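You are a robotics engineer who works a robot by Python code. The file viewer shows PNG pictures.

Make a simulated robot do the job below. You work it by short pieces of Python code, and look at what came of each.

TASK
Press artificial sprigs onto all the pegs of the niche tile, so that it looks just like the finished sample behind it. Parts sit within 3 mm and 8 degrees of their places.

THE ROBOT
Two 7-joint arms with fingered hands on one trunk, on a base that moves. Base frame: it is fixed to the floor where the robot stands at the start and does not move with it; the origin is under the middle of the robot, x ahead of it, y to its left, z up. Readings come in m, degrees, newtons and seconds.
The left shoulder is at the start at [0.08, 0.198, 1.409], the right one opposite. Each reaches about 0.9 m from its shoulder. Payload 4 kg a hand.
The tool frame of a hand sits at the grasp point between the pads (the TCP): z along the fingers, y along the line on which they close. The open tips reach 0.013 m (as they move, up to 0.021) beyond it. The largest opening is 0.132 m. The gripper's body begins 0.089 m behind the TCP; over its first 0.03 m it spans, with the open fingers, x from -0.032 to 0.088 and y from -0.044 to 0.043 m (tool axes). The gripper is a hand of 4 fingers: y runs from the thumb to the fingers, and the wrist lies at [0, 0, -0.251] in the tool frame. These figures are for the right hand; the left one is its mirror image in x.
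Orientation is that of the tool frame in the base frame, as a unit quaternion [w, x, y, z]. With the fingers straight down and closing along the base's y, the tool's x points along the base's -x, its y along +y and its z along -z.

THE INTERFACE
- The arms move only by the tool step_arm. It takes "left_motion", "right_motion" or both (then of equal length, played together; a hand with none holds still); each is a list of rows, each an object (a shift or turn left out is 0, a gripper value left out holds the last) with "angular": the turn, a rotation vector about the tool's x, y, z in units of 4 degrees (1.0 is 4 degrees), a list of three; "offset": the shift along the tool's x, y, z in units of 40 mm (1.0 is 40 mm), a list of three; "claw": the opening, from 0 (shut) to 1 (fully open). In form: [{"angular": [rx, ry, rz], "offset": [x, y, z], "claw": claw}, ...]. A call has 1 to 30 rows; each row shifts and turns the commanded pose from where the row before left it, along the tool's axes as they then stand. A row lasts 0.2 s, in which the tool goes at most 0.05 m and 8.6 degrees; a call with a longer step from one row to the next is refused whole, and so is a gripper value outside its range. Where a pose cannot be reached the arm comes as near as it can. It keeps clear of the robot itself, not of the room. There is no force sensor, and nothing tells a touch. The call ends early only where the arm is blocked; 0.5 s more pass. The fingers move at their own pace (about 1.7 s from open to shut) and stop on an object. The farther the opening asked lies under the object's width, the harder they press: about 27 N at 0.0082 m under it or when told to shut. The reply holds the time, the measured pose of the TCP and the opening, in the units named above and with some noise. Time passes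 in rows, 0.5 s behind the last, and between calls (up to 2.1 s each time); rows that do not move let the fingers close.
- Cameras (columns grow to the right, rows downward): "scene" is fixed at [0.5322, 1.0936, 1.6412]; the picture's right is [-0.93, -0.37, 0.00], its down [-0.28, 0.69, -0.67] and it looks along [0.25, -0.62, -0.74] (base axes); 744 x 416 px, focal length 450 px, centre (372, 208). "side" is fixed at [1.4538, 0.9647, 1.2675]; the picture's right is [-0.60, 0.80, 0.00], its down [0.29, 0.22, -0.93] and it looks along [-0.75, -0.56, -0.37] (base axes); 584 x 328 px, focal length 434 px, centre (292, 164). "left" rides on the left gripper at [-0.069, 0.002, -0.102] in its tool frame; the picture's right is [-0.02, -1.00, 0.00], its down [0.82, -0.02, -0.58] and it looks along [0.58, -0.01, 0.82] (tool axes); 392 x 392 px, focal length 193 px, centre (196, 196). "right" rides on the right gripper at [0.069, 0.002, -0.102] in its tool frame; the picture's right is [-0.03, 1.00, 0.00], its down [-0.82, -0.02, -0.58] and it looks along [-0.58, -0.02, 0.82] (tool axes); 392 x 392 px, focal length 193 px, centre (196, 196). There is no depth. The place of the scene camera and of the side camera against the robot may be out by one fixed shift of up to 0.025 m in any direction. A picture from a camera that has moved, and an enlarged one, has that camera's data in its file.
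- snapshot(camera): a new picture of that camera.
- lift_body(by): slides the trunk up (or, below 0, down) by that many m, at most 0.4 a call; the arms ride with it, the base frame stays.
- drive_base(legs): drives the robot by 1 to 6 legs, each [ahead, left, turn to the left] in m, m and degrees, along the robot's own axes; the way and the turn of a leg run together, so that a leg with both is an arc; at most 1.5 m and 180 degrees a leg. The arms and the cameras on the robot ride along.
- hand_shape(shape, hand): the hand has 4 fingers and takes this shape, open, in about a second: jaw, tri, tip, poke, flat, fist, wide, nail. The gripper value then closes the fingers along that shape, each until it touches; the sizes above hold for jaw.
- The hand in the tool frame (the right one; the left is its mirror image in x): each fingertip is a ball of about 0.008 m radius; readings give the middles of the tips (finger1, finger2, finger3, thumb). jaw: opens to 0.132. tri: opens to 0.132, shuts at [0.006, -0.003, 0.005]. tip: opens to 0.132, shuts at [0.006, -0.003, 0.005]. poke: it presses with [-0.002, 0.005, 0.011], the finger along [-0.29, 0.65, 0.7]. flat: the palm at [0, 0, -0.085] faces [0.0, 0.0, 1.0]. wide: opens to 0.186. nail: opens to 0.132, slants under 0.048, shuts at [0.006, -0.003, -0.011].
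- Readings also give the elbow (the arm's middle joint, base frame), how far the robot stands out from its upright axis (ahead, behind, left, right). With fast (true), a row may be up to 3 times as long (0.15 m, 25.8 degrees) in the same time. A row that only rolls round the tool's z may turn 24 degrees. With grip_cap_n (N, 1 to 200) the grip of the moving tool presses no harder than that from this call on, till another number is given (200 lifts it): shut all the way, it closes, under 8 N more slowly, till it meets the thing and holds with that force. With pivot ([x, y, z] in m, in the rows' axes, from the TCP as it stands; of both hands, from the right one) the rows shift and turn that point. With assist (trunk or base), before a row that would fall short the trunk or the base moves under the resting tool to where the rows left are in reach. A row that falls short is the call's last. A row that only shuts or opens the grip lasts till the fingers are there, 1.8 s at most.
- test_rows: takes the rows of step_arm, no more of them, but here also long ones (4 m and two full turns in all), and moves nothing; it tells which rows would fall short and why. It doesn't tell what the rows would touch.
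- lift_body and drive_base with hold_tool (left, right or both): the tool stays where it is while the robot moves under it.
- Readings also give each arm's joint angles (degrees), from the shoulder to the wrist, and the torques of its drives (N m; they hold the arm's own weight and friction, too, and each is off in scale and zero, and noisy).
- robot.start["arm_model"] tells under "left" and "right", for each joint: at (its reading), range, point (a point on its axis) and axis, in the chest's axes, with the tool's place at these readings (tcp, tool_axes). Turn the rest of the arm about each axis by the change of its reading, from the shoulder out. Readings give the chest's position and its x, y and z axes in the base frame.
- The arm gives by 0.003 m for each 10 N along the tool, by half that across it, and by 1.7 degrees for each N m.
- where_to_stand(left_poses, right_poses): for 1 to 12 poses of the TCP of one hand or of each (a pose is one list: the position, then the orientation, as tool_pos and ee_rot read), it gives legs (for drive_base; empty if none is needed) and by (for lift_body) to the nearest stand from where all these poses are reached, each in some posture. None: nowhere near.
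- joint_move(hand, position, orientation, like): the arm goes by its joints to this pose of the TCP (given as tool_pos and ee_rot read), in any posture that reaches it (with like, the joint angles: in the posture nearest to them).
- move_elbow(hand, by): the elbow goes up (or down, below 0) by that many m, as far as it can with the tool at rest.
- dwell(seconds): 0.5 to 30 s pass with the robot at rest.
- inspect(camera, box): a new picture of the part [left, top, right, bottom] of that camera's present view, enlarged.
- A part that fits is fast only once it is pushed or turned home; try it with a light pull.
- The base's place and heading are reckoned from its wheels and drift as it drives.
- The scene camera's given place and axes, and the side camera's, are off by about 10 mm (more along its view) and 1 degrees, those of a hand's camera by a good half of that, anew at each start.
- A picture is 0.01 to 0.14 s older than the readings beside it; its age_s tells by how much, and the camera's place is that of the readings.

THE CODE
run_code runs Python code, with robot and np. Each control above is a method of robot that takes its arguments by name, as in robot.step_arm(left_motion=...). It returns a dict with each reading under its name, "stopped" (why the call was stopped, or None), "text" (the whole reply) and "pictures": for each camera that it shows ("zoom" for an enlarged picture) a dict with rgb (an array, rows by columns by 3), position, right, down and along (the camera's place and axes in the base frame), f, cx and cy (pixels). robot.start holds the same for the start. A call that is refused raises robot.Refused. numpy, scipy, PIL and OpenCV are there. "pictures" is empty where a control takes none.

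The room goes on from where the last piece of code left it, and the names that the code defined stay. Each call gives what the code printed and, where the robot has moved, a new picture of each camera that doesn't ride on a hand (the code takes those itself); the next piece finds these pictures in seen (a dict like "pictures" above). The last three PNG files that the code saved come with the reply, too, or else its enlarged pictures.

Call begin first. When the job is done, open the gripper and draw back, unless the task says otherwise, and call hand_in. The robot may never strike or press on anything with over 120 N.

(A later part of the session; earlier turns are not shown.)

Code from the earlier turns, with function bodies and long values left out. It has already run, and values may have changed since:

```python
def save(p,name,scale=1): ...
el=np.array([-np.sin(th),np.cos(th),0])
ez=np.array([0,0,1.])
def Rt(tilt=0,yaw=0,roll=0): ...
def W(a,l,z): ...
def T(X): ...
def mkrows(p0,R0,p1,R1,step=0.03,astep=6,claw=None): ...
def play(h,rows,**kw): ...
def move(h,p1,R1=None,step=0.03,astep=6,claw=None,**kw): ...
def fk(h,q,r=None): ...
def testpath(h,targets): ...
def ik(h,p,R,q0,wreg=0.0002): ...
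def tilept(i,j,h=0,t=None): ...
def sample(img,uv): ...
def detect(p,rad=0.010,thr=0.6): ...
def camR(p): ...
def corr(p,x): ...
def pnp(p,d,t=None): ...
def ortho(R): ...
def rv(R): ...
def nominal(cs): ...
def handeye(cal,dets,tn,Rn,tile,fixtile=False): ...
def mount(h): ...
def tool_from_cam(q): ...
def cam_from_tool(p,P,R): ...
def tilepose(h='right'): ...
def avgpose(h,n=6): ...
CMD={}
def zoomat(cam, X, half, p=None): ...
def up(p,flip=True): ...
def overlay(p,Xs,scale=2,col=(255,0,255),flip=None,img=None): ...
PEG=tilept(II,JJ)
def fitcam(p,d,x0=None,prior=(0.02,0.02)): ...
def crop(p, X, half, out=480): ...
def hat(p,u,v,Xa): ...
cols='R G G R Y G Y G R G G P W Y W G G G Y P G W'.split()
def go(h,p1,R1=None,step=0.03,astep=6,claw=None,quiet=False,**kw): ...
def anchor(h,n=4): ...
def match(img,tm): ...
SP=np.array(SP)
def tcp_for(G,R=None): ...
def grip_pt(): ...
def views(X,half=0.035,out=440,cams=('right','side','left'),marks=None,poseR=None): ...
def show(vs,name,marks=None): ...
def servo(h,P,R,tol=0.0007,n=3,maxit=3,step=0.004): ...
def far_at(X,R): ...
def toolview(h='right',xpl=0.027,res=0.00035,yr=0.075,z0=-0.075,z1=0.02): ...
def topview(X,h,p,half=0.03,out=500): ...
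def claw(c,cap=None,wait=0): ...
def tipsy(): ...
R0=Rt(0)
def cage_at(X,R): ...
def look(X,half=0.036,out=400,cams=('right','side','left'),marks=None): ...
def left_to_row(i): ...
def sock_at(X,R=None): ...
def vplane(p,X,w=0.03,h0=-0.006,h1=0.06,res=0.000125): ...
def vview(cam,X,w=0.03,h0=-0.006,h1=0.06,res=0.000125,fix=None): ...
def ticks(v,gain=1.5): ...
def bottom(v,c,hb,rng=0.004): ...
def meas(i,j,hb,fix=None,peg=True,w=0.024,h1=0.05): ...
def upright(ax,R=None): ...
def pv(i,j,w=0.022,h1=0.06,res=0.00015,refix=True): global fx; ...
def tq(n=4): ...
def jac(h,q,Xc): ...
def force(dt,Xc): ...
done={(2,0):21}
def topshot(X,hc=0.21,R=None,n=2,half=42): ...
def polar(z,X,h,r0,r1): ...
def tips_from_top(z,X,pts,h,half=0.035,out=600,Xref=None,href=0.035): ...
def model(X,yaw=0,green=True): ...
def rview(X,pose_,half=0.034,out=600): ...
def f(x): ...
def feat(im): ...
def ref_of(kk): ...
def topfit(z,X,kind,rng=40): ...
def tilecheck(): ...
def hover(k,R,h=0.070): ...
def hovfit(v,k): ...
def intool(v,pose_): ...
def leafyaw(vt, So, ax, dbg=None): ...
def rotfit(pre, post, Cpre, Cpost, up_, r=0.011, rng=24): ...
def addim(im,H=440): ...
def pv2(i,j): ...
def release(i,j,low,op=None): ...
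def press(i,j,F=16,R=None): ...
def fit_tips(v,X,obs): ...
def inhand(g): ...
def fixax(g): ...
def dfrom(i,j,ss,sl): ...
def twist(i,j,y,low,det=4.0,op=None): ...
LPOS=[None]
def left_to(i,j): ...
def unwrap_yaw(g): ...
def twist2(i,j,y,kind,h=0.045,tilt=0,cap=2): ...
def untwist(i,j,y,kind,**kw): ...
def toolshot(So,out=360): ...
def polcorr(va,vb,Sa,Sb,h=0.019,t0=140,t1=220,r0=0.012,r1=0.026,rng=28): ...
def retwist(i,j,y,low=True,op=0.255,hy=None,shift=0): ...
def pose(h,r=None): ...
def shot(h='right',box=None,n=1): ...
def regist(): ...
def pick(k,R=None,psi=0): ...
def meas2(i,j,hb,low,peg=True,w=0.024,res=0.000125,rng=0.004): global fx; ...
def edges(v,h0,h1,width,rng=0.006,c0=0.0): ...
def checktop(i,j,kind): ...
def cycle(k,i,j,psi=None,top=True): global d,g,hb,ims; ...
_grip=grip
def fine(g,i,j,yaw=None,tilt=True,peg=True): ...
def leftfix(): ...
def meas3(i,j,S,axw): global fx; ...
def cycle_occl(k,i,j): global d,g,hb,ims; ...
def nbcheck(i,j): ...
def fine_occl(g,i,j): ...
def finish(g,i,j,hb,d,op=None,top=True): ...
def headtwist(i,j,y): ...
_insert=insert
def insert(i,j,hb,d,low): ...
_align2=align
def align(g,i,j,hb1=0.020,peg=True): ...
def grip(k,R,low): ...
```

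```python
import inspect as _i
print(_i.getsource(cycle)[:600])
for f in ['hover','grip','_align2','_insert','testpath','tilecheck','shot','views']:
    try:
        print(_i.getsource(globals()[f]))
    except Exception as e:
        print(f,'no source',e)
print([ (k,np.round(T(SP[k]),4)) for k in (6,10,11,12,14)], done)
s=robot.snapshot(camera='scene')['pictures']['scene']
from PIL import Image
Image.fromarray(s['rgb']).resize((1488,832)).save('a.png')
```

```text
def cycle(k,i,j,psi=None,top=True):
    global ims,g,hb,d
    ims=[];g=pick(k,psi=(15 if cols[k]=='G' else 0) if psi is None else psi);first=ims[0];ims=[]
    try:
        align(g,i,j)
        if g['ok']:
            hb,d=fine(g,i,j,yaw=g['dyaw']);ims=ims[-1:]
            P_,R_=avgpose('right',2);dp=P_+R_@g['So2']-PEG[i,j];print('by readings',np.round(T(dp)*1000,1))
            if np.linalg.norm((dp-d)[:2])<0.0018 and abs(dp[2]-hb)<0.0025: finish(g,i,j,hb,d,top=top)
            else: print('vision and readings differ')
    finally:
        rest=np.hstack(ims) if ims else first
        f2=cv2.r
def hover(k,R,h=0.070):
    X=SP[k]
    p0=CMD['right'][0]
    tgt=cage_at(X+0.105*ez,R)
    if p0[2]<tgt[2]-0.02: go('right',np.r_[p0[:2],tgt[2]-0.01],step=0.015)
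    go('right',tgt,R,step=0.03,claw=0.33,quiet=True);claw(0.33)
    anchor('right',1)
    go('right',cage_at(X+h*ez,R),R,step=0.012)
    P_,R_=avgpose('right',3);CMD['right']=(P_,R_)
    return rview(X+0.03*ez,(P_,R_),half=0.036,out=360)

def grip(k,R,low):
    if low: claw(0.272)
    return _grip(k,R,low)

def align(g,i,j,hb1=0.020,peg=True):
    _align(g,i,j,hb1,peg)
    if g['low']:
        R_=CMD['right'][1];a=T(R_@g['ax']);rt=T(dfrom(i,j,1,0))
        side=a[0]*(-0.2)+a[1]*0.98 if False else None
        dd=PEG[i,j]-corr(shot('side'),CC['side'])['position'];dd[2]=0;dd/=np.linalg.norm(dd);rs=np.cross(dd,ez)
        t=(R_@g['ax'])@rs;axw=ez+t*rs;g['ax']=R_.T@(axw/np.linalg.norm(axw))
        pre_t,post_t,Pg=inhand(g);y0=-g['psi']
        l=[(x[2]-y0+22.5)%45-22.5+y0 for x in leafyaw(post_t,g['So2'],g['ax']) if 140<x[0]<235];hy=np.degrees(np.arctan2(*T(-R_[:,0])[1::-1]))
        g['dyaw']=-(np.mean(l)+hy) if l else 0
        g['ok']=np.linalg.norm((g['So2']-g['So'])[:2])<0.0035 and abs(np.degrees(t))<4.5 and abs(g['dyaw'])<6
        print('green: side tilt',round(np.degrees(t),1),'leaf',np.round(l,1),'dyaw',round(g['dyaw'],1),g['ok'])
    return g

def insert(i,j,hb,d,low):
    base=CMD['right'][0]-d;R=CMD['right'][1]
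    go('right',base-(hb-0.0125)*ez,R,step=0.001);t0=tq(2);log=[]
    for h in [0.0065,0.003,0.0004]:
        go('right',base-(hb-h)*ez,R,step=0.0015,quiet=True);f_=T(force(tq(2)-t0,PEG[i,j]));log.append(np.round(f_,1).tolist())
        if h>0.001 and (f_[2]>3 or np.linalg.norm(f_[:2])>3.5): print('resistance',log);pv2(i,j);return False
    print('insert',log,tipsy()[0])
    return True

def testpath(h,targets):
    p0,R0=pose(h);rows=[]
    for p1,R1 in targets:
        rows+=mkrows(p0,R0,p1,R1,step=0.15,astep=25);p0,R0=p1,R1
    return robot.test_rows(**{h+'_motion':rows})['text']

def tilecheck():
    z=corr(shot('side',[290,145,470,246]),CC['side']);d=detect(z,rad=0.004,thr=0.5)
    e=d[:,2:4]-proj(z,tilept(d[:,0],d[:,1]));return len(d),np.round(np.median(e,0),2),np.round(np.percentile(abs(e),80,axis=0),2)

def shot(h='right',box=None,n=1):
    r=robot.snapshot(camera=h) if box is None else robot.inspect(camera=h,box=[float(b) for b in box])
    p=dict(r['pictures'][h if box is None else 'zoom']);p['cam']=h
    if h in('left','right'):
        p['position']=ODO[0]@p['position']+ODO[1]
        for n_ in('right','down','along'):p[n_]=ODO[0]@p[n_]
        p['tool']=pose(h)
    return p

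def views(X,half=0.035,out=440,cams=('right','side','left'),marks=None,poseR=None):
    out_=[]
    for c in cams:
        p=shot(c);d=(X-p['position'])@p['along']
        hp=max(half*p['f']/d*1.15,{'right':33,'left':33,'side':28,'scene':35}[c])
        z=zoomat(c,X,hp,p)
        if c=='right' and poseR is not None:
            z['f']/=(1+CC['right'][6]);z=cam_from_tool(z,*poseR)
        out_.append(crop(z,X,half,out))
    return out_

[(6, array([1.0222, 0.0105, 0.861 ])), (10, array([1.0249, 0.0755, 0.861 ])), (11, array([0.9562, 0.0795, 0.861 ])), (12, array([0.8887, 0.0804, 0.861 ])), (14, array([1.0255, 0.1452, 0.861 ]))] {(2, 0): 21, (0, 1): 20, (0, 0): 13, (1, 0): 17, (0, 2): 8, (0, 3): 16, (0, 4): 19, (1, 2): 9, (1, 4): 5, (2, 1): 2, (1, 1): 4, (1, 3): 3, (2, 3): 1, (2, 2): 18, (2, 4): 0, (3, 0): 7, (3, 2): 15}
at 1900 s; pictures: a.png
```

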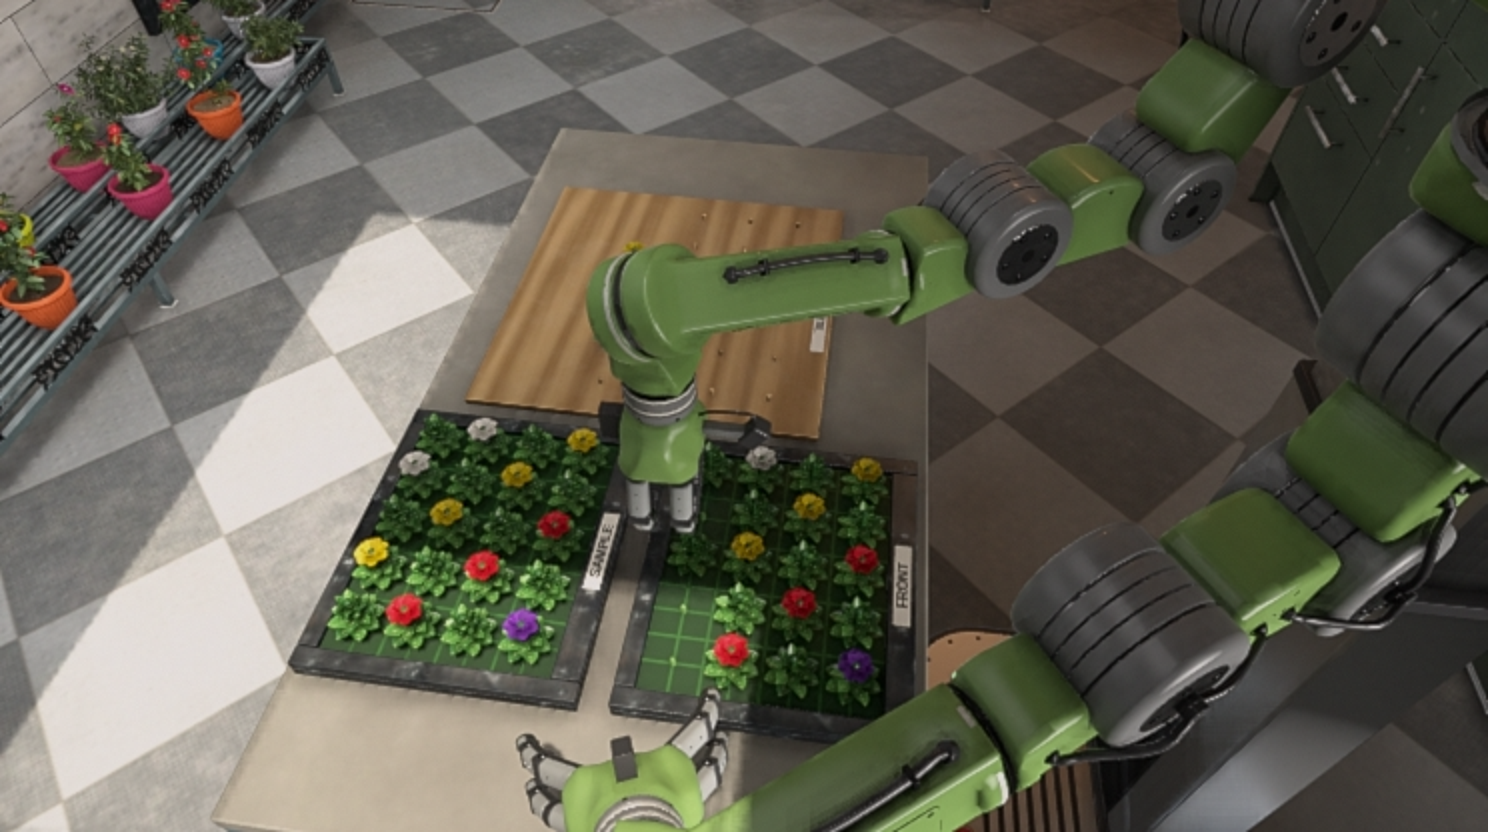

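```python
SP[10]=SP[10]-0.003*el
Rr=Rt(0,10)
print(testpath('right',[(cage_at(SP[10]+0.105*ez,R0),R0),(cage_at(SP[10]+0.07*ez,R0),R0),(cage_at(SP[10]+0.07*ez,Rr),Rr),(cage_at(SP[10]+0.016*ez,Rr),Rr),(cage_at(SP[10]+0.11*ez,Rr),Rr)]))
```

```text
every row is in reach
right fingertips at the last pose, as now bent (base frame): [[0.959, 0.316, 0.971], [0.991, 0.332, 0.972], [0.995, 0.323, 0.971], [0.962, 0.307, 0.971]]
at 1900 s; pictures: scene, side
```

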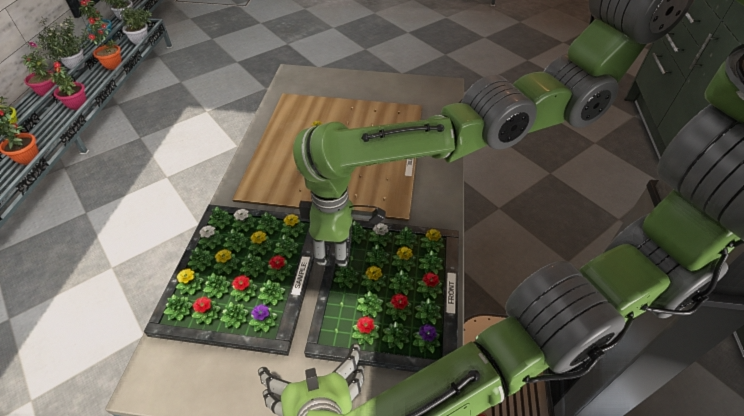

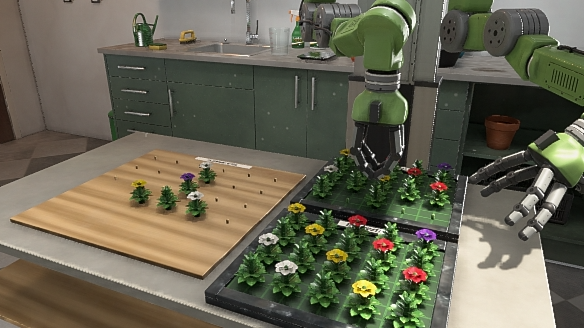

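```python
cycle(10,3,4,psi=10)
```

```text
hover [-0.3  4.   0. ] 0.89
hover [ 0.6 -1.2  0. ] 0.89
go err [-0.2819 -3.5573 -0.4   ] 0.3493330245602357
grip 10 G [-0.4 -0.3 15.5] [ 18.2  19.7 -18.1 -19. ] [ 18.4  19.7 -18.1 -19. ]
meas d [-0.  -0.1] bottom [19.2 18.1] tilt [5.7 0.3] peg [ 0.25 -0.5 ] scores [[24, 28, 66, 5], [12, 16, 11, 6]] nofix
So [-0.4 -1.  22.5] was [-0.4  0.2 20.5] leaf [[190.5, -15.0]] [[151.5, -10.1], [186.5, -19.0]] hand yaw 15.1 dyaw -0.6 ok False
green: side tilt 0.1 leaf [-17.] dyaw 1.9 True
meas d [1.7 0.8] bottom [14.1 13.8] tilt [4.4 0.2] peg [ 0.2  -0.55] scores [[10, 28, 23, 6], [17, 13, 7, 17]] nofix
meas d [-0.8 -0.4] bottom [15.2 14.2] tilt [ 5.3 -1.3] peg [ 0.25 -0.5 ] scores [[12, 28, 24, 5], [14, 15, 6, 19]] nofix
meas d [0.2 0.1] bottom [14.4 13.2] tilt [3.9 0. ] peg [ 0.25 -0.35] scores [[7, 28, 20, 4], [14, 11, 6, 20]] nofix
by readings [-0.4 -0.5 13.3]
insert [[-0.1, 0.4, 0.2], [-0.5, 0.9, 0.5], [-1.5, 0.1, -0.1]] [ 18.9  20.  -18.  -18. ]
top [-1.2  1.2] yaw -4.5 score 0.57
at 1962 s; pictures: scene, side, a.png
```

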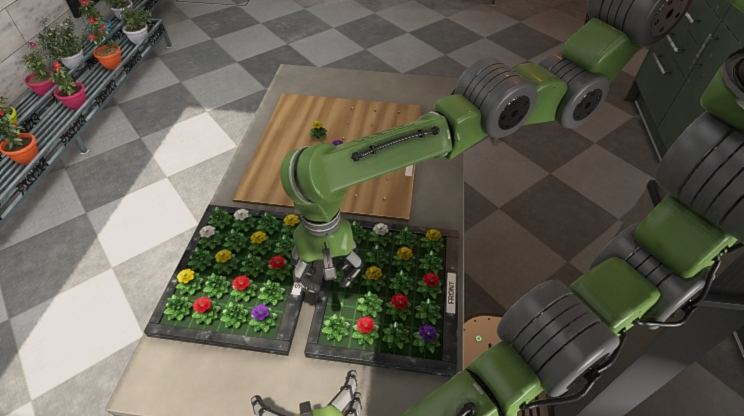

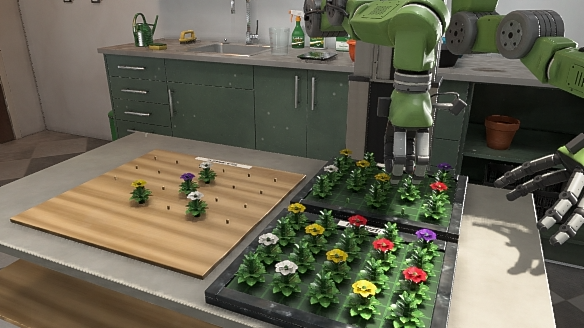

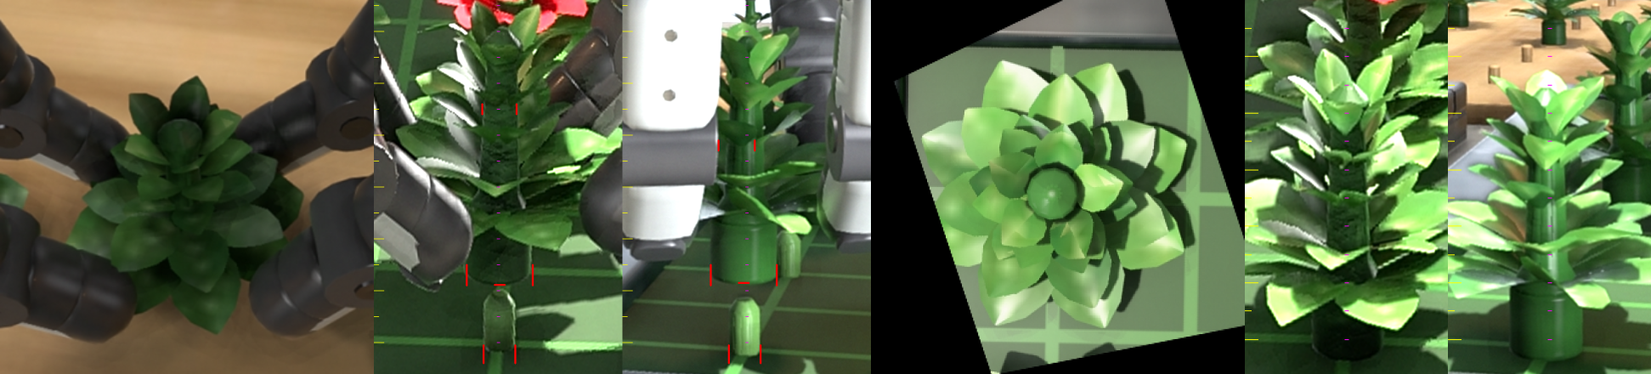

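```python
ims=[]
y=checktop(3,4,'G')
y=checktop(3,2,'G')
save(np.hstack(ims),'a.png')
```

```text
top [-1.2  1.2] yaw -4.5 score 0.57
top [-0.2  0. ] yaw -0.5 score 0.73
at 1965 s; pictures: scene, side, a.png
```

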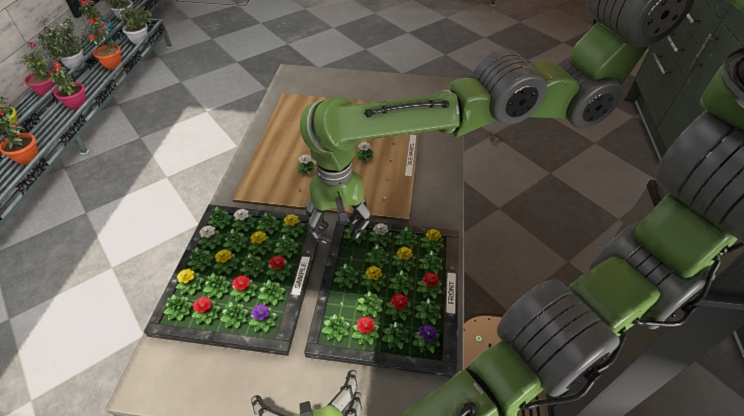

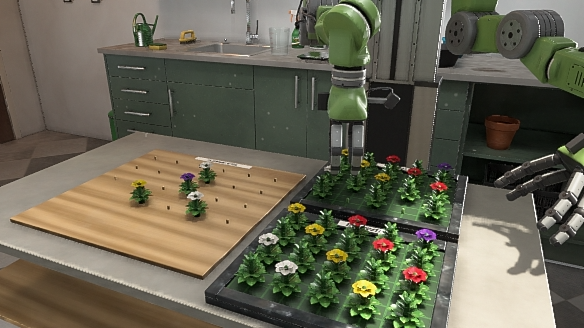

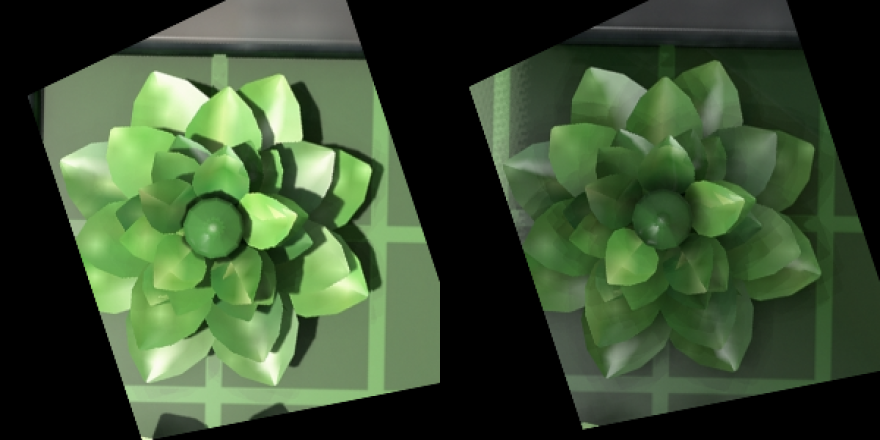

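```python
ims=[]
y=retwist(3,4,-4.5,hy=10.5,op=0.28)
if abs(y)<3.6:
    press(3,4);done[(3,4)]=10
pv2(3,4)
save(np.hstack(ims),'a.png',0.75)
```

```text
force open [-0.5 -0.   0.4]
[ 21.1  19.8 -18.2 -17.9] (np.float64(-1.5), 0.7270998358726501)
pull 0.003 [-0.1 -0.2 -0.1] 3.1
in hand -1.5 0.73 heading -6.0 [ 21.1  19.8 -18.2 -17.9]
in hand -0.5 0.7 heading 1.0 [ 20.7  18.6 -18.2 -17.9]
down (np.float64(-1.5), 0.7029196619987488) [0.4 0.1 1. ]
top [-1.2  0.8] yaw -0.5 score 0.58
press [(57.1, 2.0), (56.9, 8.1), (56.8, 12.4), (56.7, 17.9)] [-0.2 -2.3 17.9]
at 2021 s; pictures: scene, side, a.png
```

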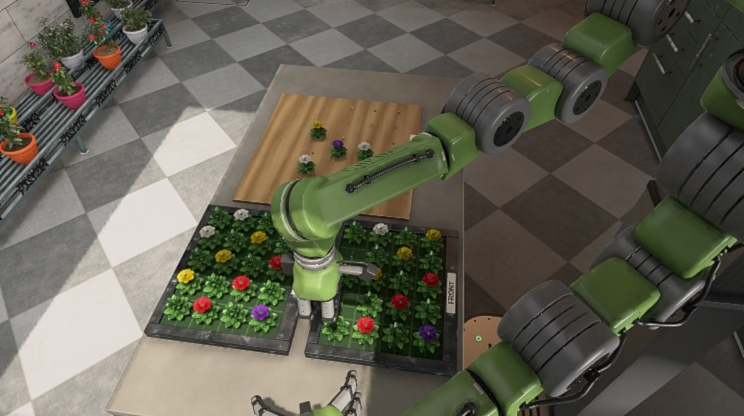

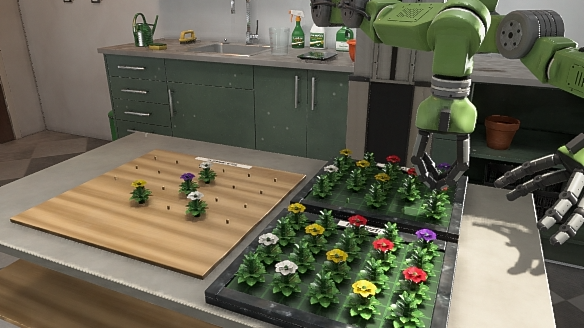

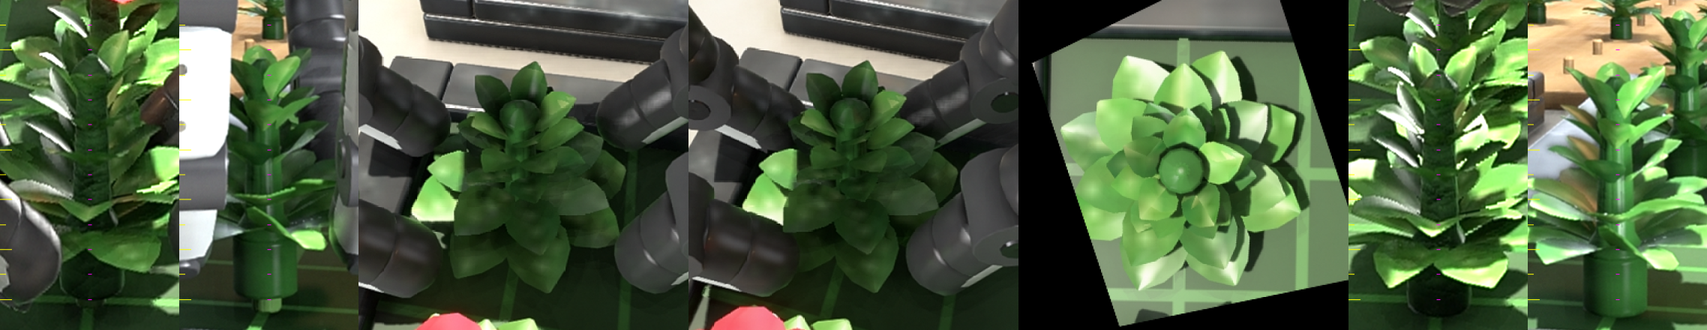

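```python
cycle_occl(12,3,1)
```

```text
hover [ 0.4 -2.2  0. ] 0.88
grip 12 W [ 0.3 -0.1 41.5] [ 6.5  5.5 -6.3 -7. ] [ 6.5  5.5 -6.3 -7. ]
petal turn 13.0 0.67
meas d [ 0.8 -0.9] bottom [47.4 47.9] tilt [ 0.4 -1.2] peg [ 0.15 -0.2 ] scores [[21, 0, 27, 10], [17, 0, 31, 30]] nofix
So [-0.5 -0.3 46.4] was [ 0.3  0.  45.5] leaf [[174.0, 12.4], [174.5, 12.9], [220.0, 14.5]] [[173.0, 11.4], [219.0, 13.5]] hand yaw -13.2 dyaw 0.8 ok True
dyaw used 0.5
stem d [1.  0.1] readings [ 0.9 -0.4 15.9] scores [ 8. 30.] fix 1 0
neighbour [ 0.25  5.9   0.2  10.3 ]
stem d [ 0.  -0.3] readings [ 0.2 -0.4 15.4] scores [ 9. 29.] fix 1 0
neighbour [ 0.2   4.84  0.05 11.38]
insert [[-0.1, -0.1, 0.2], [-0.3, 0.0, 0.2], [0.1, 0.0, 0.2]] [ 6.5  5.5 -6.3 -7. ]
seat -0.0045 [-0.4  0.5  4. ]
go err [ 1.5149 -2.0796  2.6924] 0.18746068903689264
top [-0.6  0.2] yaw 1.5 score 0.79
press [(56.7, 2.5), (56.2, 8.8), (56.6, 15.5), (56.4, 21.1)] [-2.3 -1.7 21.1]
at 2091 s; pictures: scene, side, a.png
```

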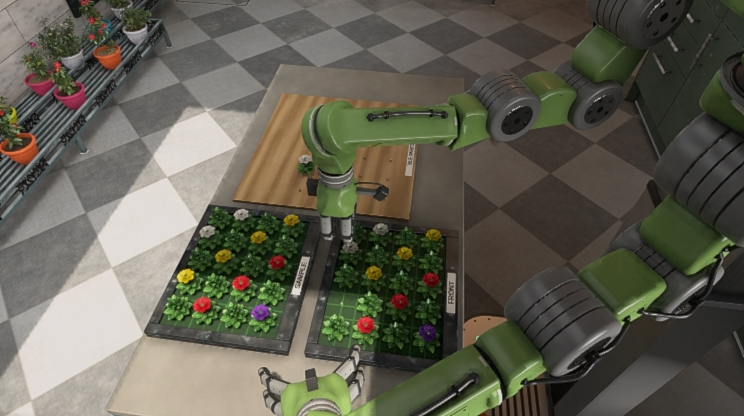

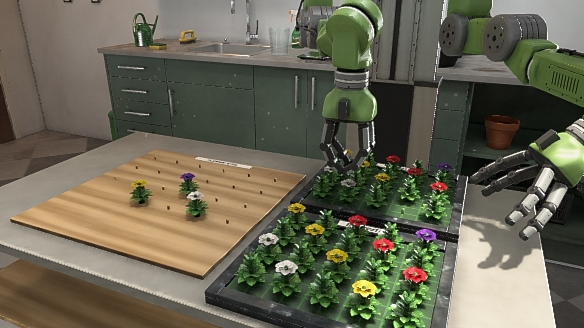

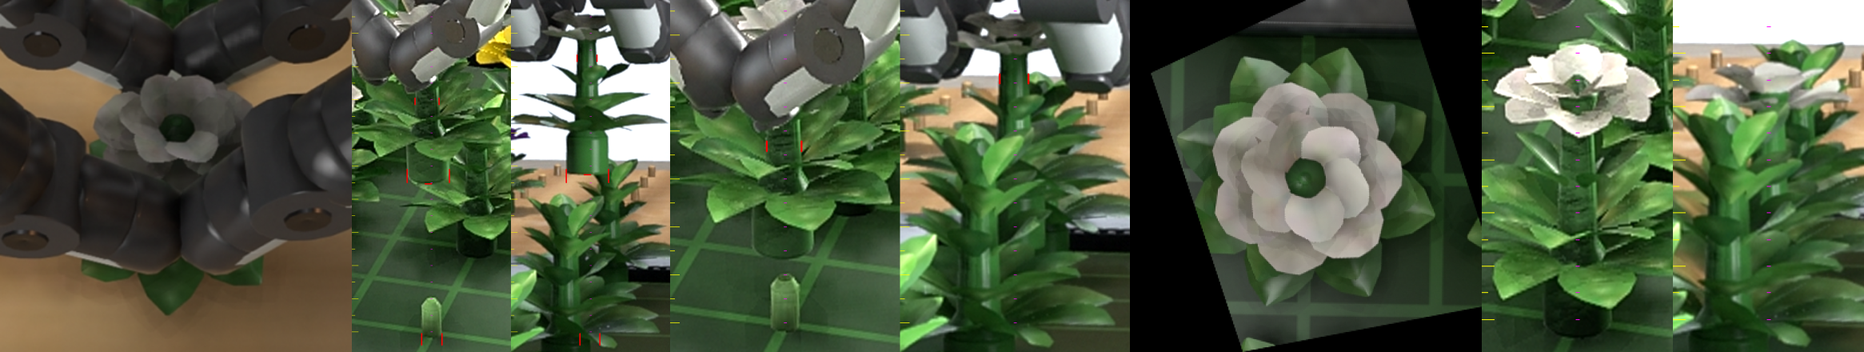

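```python
t_=testpath('right',[(cage_at(SP[6]+0.105*ez,R0),R0),(cage_at(SP[6]+0.07*ez,R0),R0),(cage_at(SP[6]+0.04*ez,R0),R0),(cage_at(SP[6]+0.11*ez,R0),R0)])
print(t_)
if t_.startswith('every row'): cycle_occl(6,3,3)
```

```text
every row is in reach
right fingertips at the last pose, as now bent (base frame): [[0.972, 0.258, 0.97], [1.007, 0.266, 0.97], [1.01, 0.256, 0.97], [0.974, 0.248, 0.97]]
hover [ 1.6 -4.9  0. ] 0.81
hover [-0.8  0.6  0. ] 0.88
grip 6 Y [-0.7  0.5 43.1] [ 4.8  7.7 -6.6 -6.9] [ 4.8  7.7 -6.6 -6.9]
petal turn 13.0 0.77
meas d [0.9 0.8] bottom [48.2 48.4] tilt [-1.  -1.2] peg [ 0.15 -0.2 ] scores [[29, 0, 29, 13], [12, 0, 17, 30]] nofix
So [-2.1  0.2 46.5] was [-0.7 -0.5 47.1] leaf [[171.5, 9.9], [219.5, 14.0]] [[172.0, 10.4], [216.5, 11.0]] hand yaw -11.9 dyaw 1.2 ok True
dyaw used -0.2
stem d [ 0.7 -0.5] readings [ 0.3 -0.3 15.2] scores [13. 14.] fix 3 0
neighbour [-0.15 13.75 -0.35 10.3 ]
stem d [0.1 0.4] readings [ 0.2  0.5 14.9] scores [13. 13.] fix 3 0
neighbour [-0.2  14.18 -0.35 11.43]
insert [[-0.3, 0.1, 0.4], [0.4, 0.4, -0.5], [-0.2, 0.2, -0.2]] [ 4.8  6.  -6.2 -7. ]
seat -0.003 [0.8 0.1 4.1]
top [-1.2  0.2] yaw 3.0 score 0.58
press [(57.5, 2.1), (57.2, 8.2), (55.9, 15.0), (55.7, 18.7)] [-3.8 -0.7 18.7]
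at 2171 s; pictures: scene, side, a.png
```

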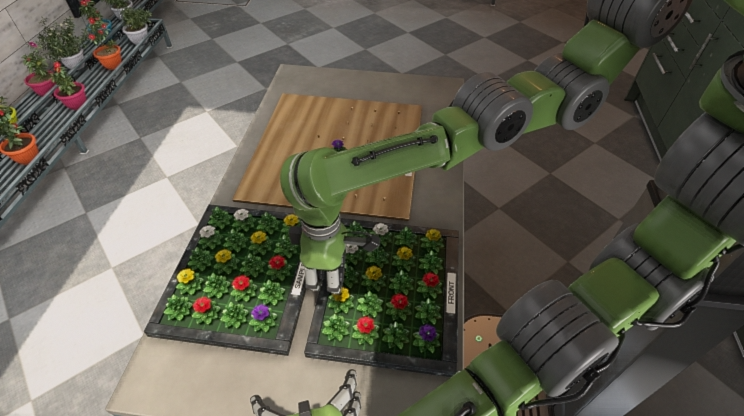

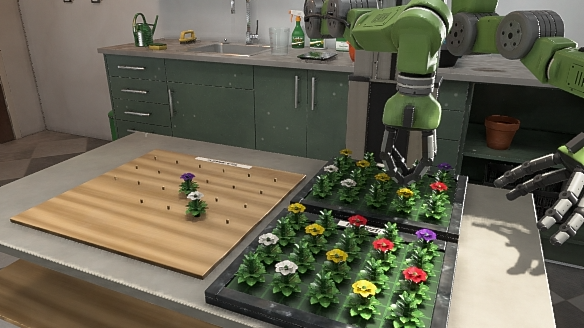

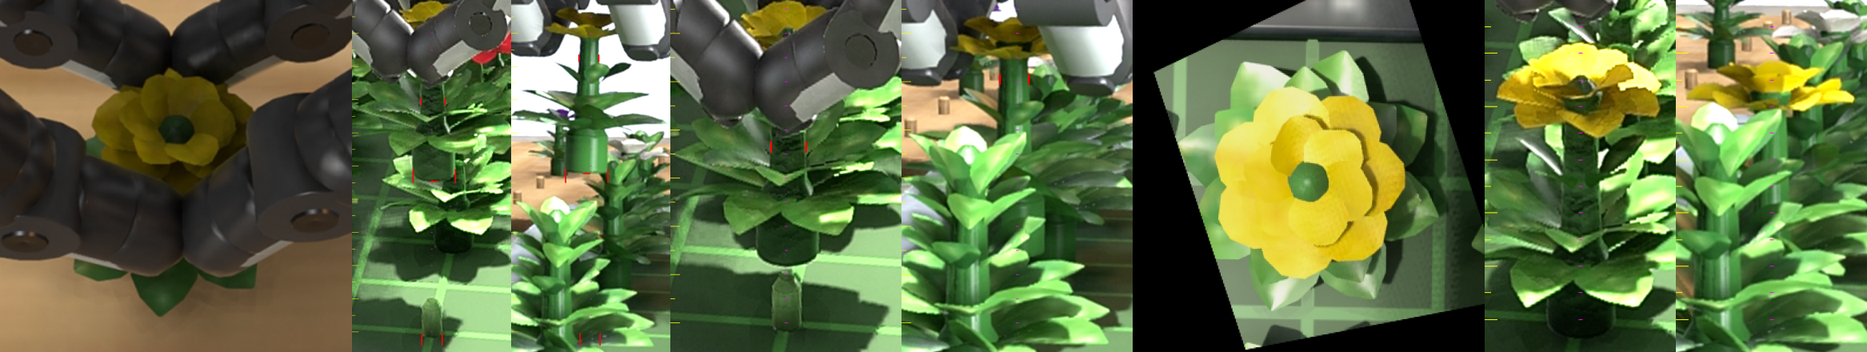

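```python
anchor('left',1)
pL=CMD['left'][0]
print(testpath('left',[(pL+0.08*el+0.12*ez,CMD['left'][1])]))
go('left',pL+0.08*el+0.12*ez,step=0.02)
LPOS[0]=None
anchor('right',1)
go('right',CMD['right'][0]+0.03*ez,step=0.01,claw=0.2)
res={};tops={}
order=[(3,4),(3,3),(3,2),(3,1),(3,0),(2,0),(2,1),(2,2),(2,3),(2,4)]
for (i,j) in order:
    ims=[]
    print((i,j),cols[done[(i,j)]],end=' ')
    res[(i,j)]=checktop(i,j,'G' if cols[done[(i,j)]]=='G' else 'F');tops[(i,j)]=ims[-1]
save(np.vstack([np.hstack([tops[(i,j)] for j in range(4,-1,-1)]) for i in (3,2)]),'a.png',0.75)
print(np.round(T(PEG[:,0])[:,0],3) if PEG.ndim==3 else '')
```

```text
every row is in reach
left fingertips at the last pose, as now bent (base frame): [[0.61, 0.946, 1.032], [0.625, 0.925, 1.057], [0.745, 1.013, 1.058], [0.73, 1.033, 1.032]]
(3, 4) G top [0.  0.4] yaw -0.5 score 0.59
(3, 3) Y top [-1.2  1. ] yaw 3.0 score 0.6
(3, 2) G top [-1.   0.8] yaw -0.5 score 0.69
(3, 1) W top [-0.  -0.4] yaw 1.5 score 0.81
(3, 0) G top [-1. -0.] yaw -2.0 score 0.78
(2, 0) W top [0.6 0. ] yaw -1.5 score 0.8
(2, 1) G top [-1.2 -0.6] yaw -2.5 score 0.76
(2, 2) Y top [-0.6 -0. ] yaw -0.5 score 0.75
(2, 3) G top [-1.  1.] yaw -1.0 score 0.6
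(2, 4) R top [-1.2  0.2] yaw 1.5 score 0.61
[0.71  0.765 0.82  0.874]
at 2198 s; pictures: scene, side, a.png
```

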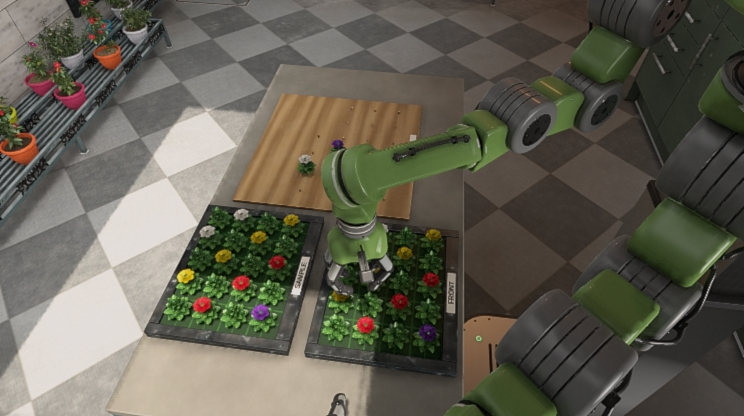

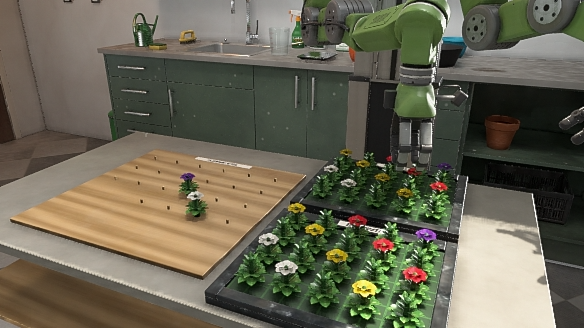

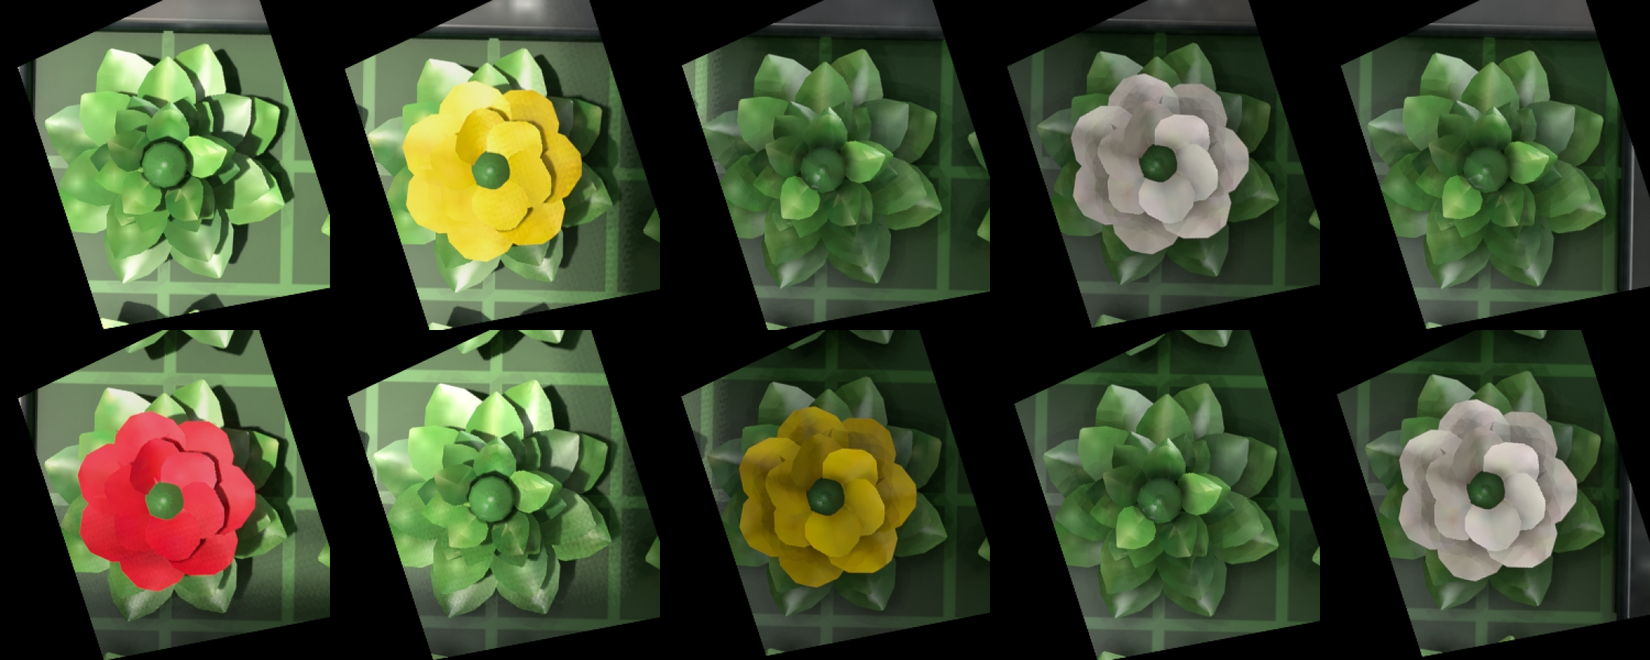

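```python
order=[(1,4),(1,3),(1,2),(1,1),(1,0),(0,0),(0,1),(0,2),(0,3),(0,4)]
for (i,j) in order:
    ims=[]
    print((i,j),cols[done[(i,j)]],end=' ')
    res[(i,j)]=checktop(i,j,'G' if cols[done[(i,j)]]=='G' else 'F');tops[(i,j)]=ims[-1]
save(np.vstack([np.hstack([tops[(i,j)] for j in range(4,-1,-1)]) for i in (1,0)]),'a.png',0.75)
```

```text
(1, 4) G top [0.  1.4] yaw -1.0 score 0.69
(1, 3) R top [-0.4  0.2] yaw 2.0 score 0.81
(1, 2) G top [-0.4  0.8] yaw -1.0 score 0.76
(1, 1) Y top [0.6 0.8] yaw -1.5 score 0.86
(1, 0) G top [-0.2  0.4] yaw 4.5 score 0.81
(0, 0) Y top [-0.4  0. ] yaw 3.0 score 0.85
(0, 1) G top [0.2 1.2] yaw 0.0 score 0.73
(0, 2) R top [-0.2  0.2] yaw -1.5 score 0.78
(0, 3) G top [-1.   0.8] yaw 2.5 score 0.69
(0, 4) P top [-0.4  1.4] yaw 1.5 score 0.69
at 2220 s; pictures: scene, side, a.png
```

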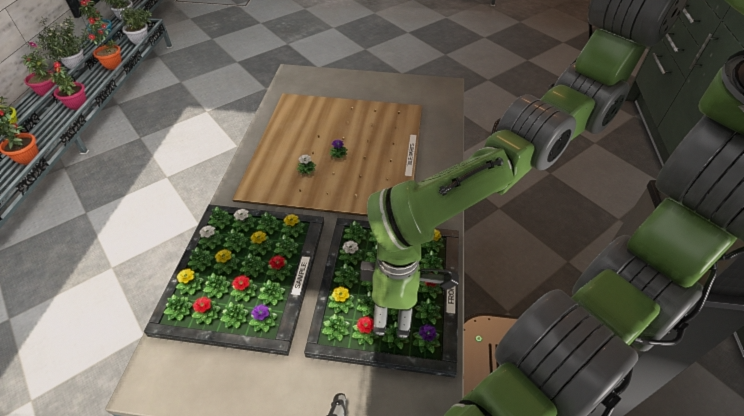

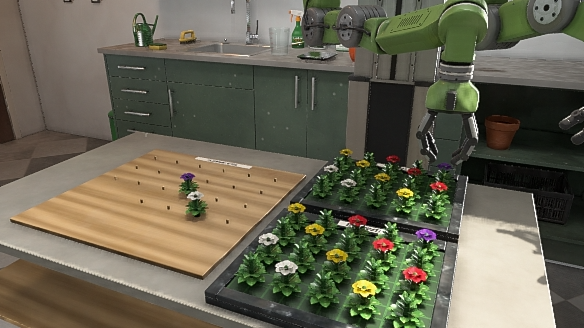

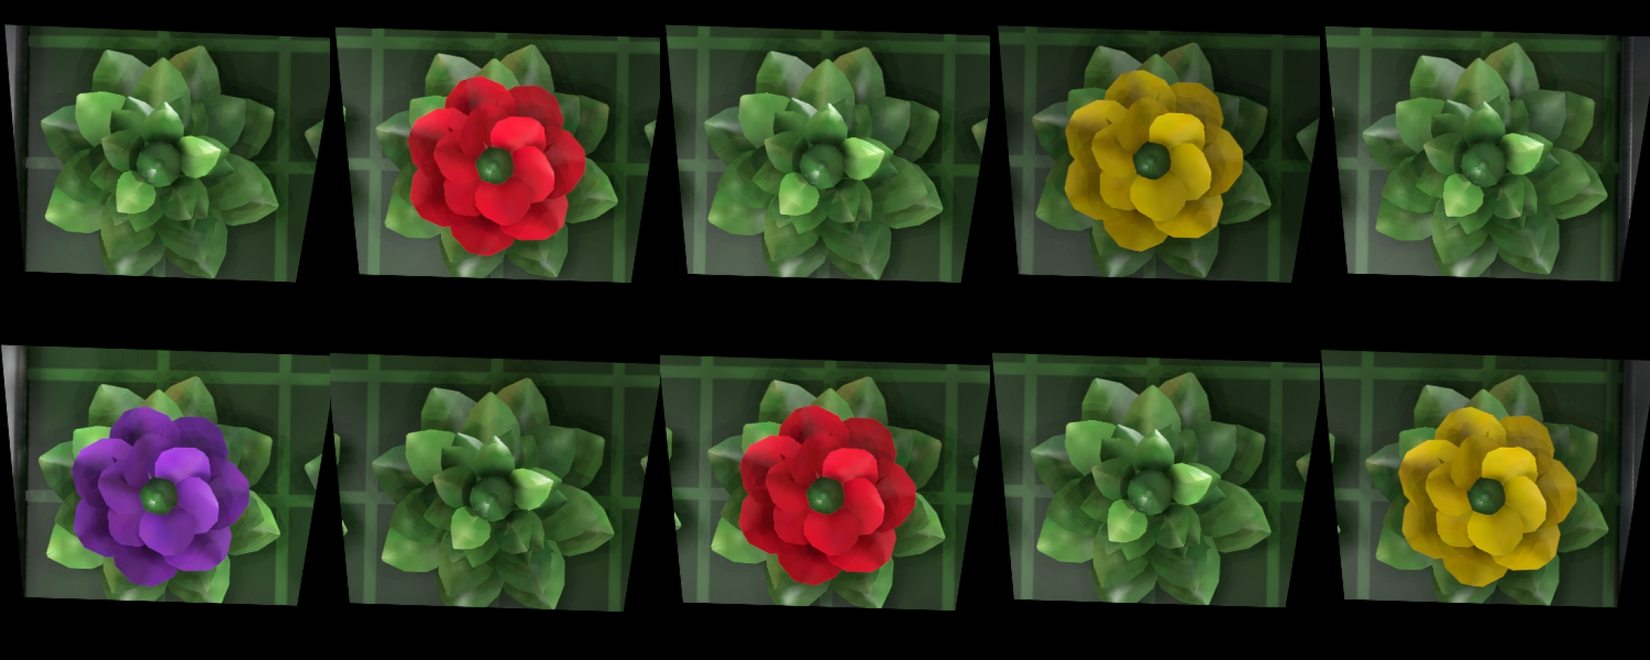

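```python
def pulltest(i,j,Fm=3.0):
    Rg=Rt(0,res[(i,j)]);X=PEG[i,j];op=0.2;h=0.0415
    go('right',cage_at(X+0.08*ez,Rg),Rg,step=0.02,claw=op,quiet=True);claw(op);anchor('right',1)
    go('right',cage_at(X+0.062*ez,Rg),Rg,step=0.006)
    P_,R_=servo('right',cage_at(X+0.060*ez,Rg),Rg,tol=0.001,n=2,maxit=2);CMD['right']=(P_,R_)
    go('right',cage_at(X+h*ez,Rg),Rg,step=0.004)
    P_,R_=servo('right',cage_at(X+h*ez,Rg),Rg,tol=0.001,n=1,maxit=2);CMD['right']=(P_,R_)
    t0=tq(3)
    claw(0,2,1.5);claw(0,8,0.5);log=[(0,np.round(T(force(tq(2)-t0,X)),1).tolist())];ty=tipsy()[0]
    for dz in [0.001,0.002,0.003,0.004,0.005]:
        go('right',P_+dz*ez,R_,step=0.001,quiet=True);f_=T(force(tq(2)-t0,X));log.append((dz*1000,np.round(f_,1).tolist(),round(float((pose('right')[0]-P_)[2]*1000),1)))
        if f_[2]<-Fm: break
    print((i,j),log,ty,tipsy()[0])
    pv2(i,j)
    go('right',P_,R_,step=0.001,quiet=True)
    release(i,j,False)
    return log
ims=[]
pulltest(0,2)
y=checktop(0,2,'F')
if abs(y)<4: press(0,2)
save(np.hstack(ims),'a.png',0.9)
```

```text
(0, 2) [(0, [-0.6, 1.1, -2.3]), (1.0, [-0.4, 0.6, -4.0], -1.0)] [ 8.4  5.8 -7.2 -5.7] [ 8.4  6.3 -6.4 -4.4]
top [0.2 0.4] yaw -1.5 score 0.8
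press [(57.4, 1.2), (57.2, 6.6), (57.1, 13.7), (57.1, 17.8)] [-1.2 -3.4 17.8]
at 2262 s; pictures: scene, side, a.png
```

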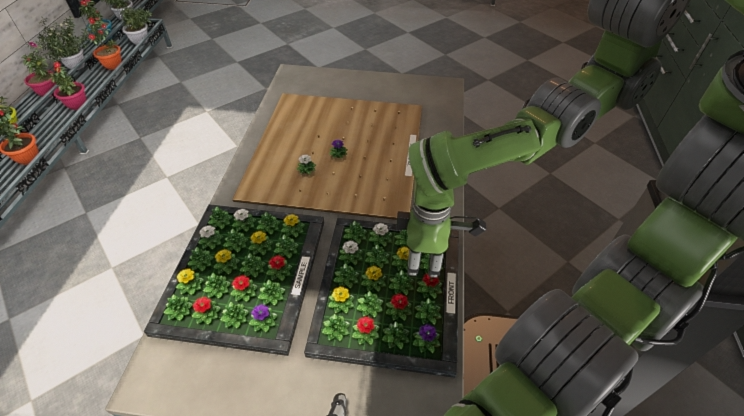

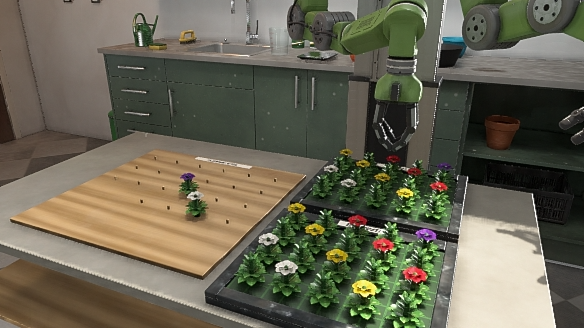

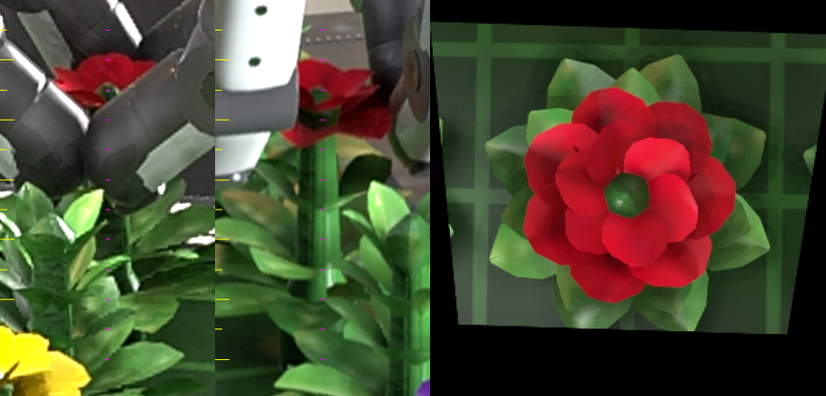

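```python
ims=[]
y=checktop(0,2,'F')
anchor('right',1);p0=CMD['right'][0];print(np.round(T(p0),3))
p1=np.r_[p0[:2],1.10];p2=W(0.78,0.12,1.13)
print(testpath('right',[(p1,R0),(p2,R0)]))
go('right',p1,R0,step=0.02)
go('right',p2,R0,step=0.025,claw=1.0);claw(1.0,200,1.0)
anchor('left',1);pL=CMD['left'][0]
print(testpath('left',[(pL+0.08*ez,CMD['left'][1])]))
go('left',pL+0.08*ez,step=0.02,claw=1.0)
z1=robot.inspect(camera='scene',box=[135,190,475,385])['pictures']['zoom']['rgb']
z2=robot.inspect(camera='side',box=[195,135,480,328])['pictures']['zoom']['rgb']
z3=robot.inspect(camera='side',box=[150,160,240,230])['pictures']['zoom']['rgb']
Image.fromarray(z1).resize((1496,int(1496*z1.shape[0]/z1.shape[1]))).save('a.png')
Image.fromarray(z2).resize((1300,int(1300*z2.shape[0]/z2.shape[1]))).save('b.png')
Image.fromarray(z3).save('c.png')
print(tilecheck())
```

```text
top [-0.2  0.2] yaw -1.5 score 0.77
[0.774 0.455 0.959]
right hand would fall short: row 1, 2, 3, 4 (row 1: joint 3, 6 at its end (1 is at the shoulder); short by 0.031 m and 0.0 degrees; no clear posture reaches the last pose from here; it does with the base -0.141 m ahead and 0.141 to the left; with assist the robot looks for a place from which the rows are in reach)
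right fingertips at the last pose, as now bent (base frame): [[0.71, 0.303, 1.124], [0.744, 0.313, 1.124], [0.747, 0.303, 1.123], [0.711, 0.293, 1.124]]
go err [  1.297   -0.4879 -31.3   ] 0.10517868470528625
go err [ -2.2817 334.7613 -59.1   ] 0.42620330212317037
every row is in reach
left fingertips at the last pose, as now bent (base frame): [[0.611, 0.946, 1.112], [0.626, 0.926, 1.137], [0.745, 1.013, 1.137], [0.73, 1.034, 1.112]]
go err [-3.1565  1.2653 -0.852 ] 0.2266742551592893
(4, array([-0.56,  0.29]), array([0.82, 0.36]))
at 2271 s; pictures: scene, side, a.png, b.png, c.png
```

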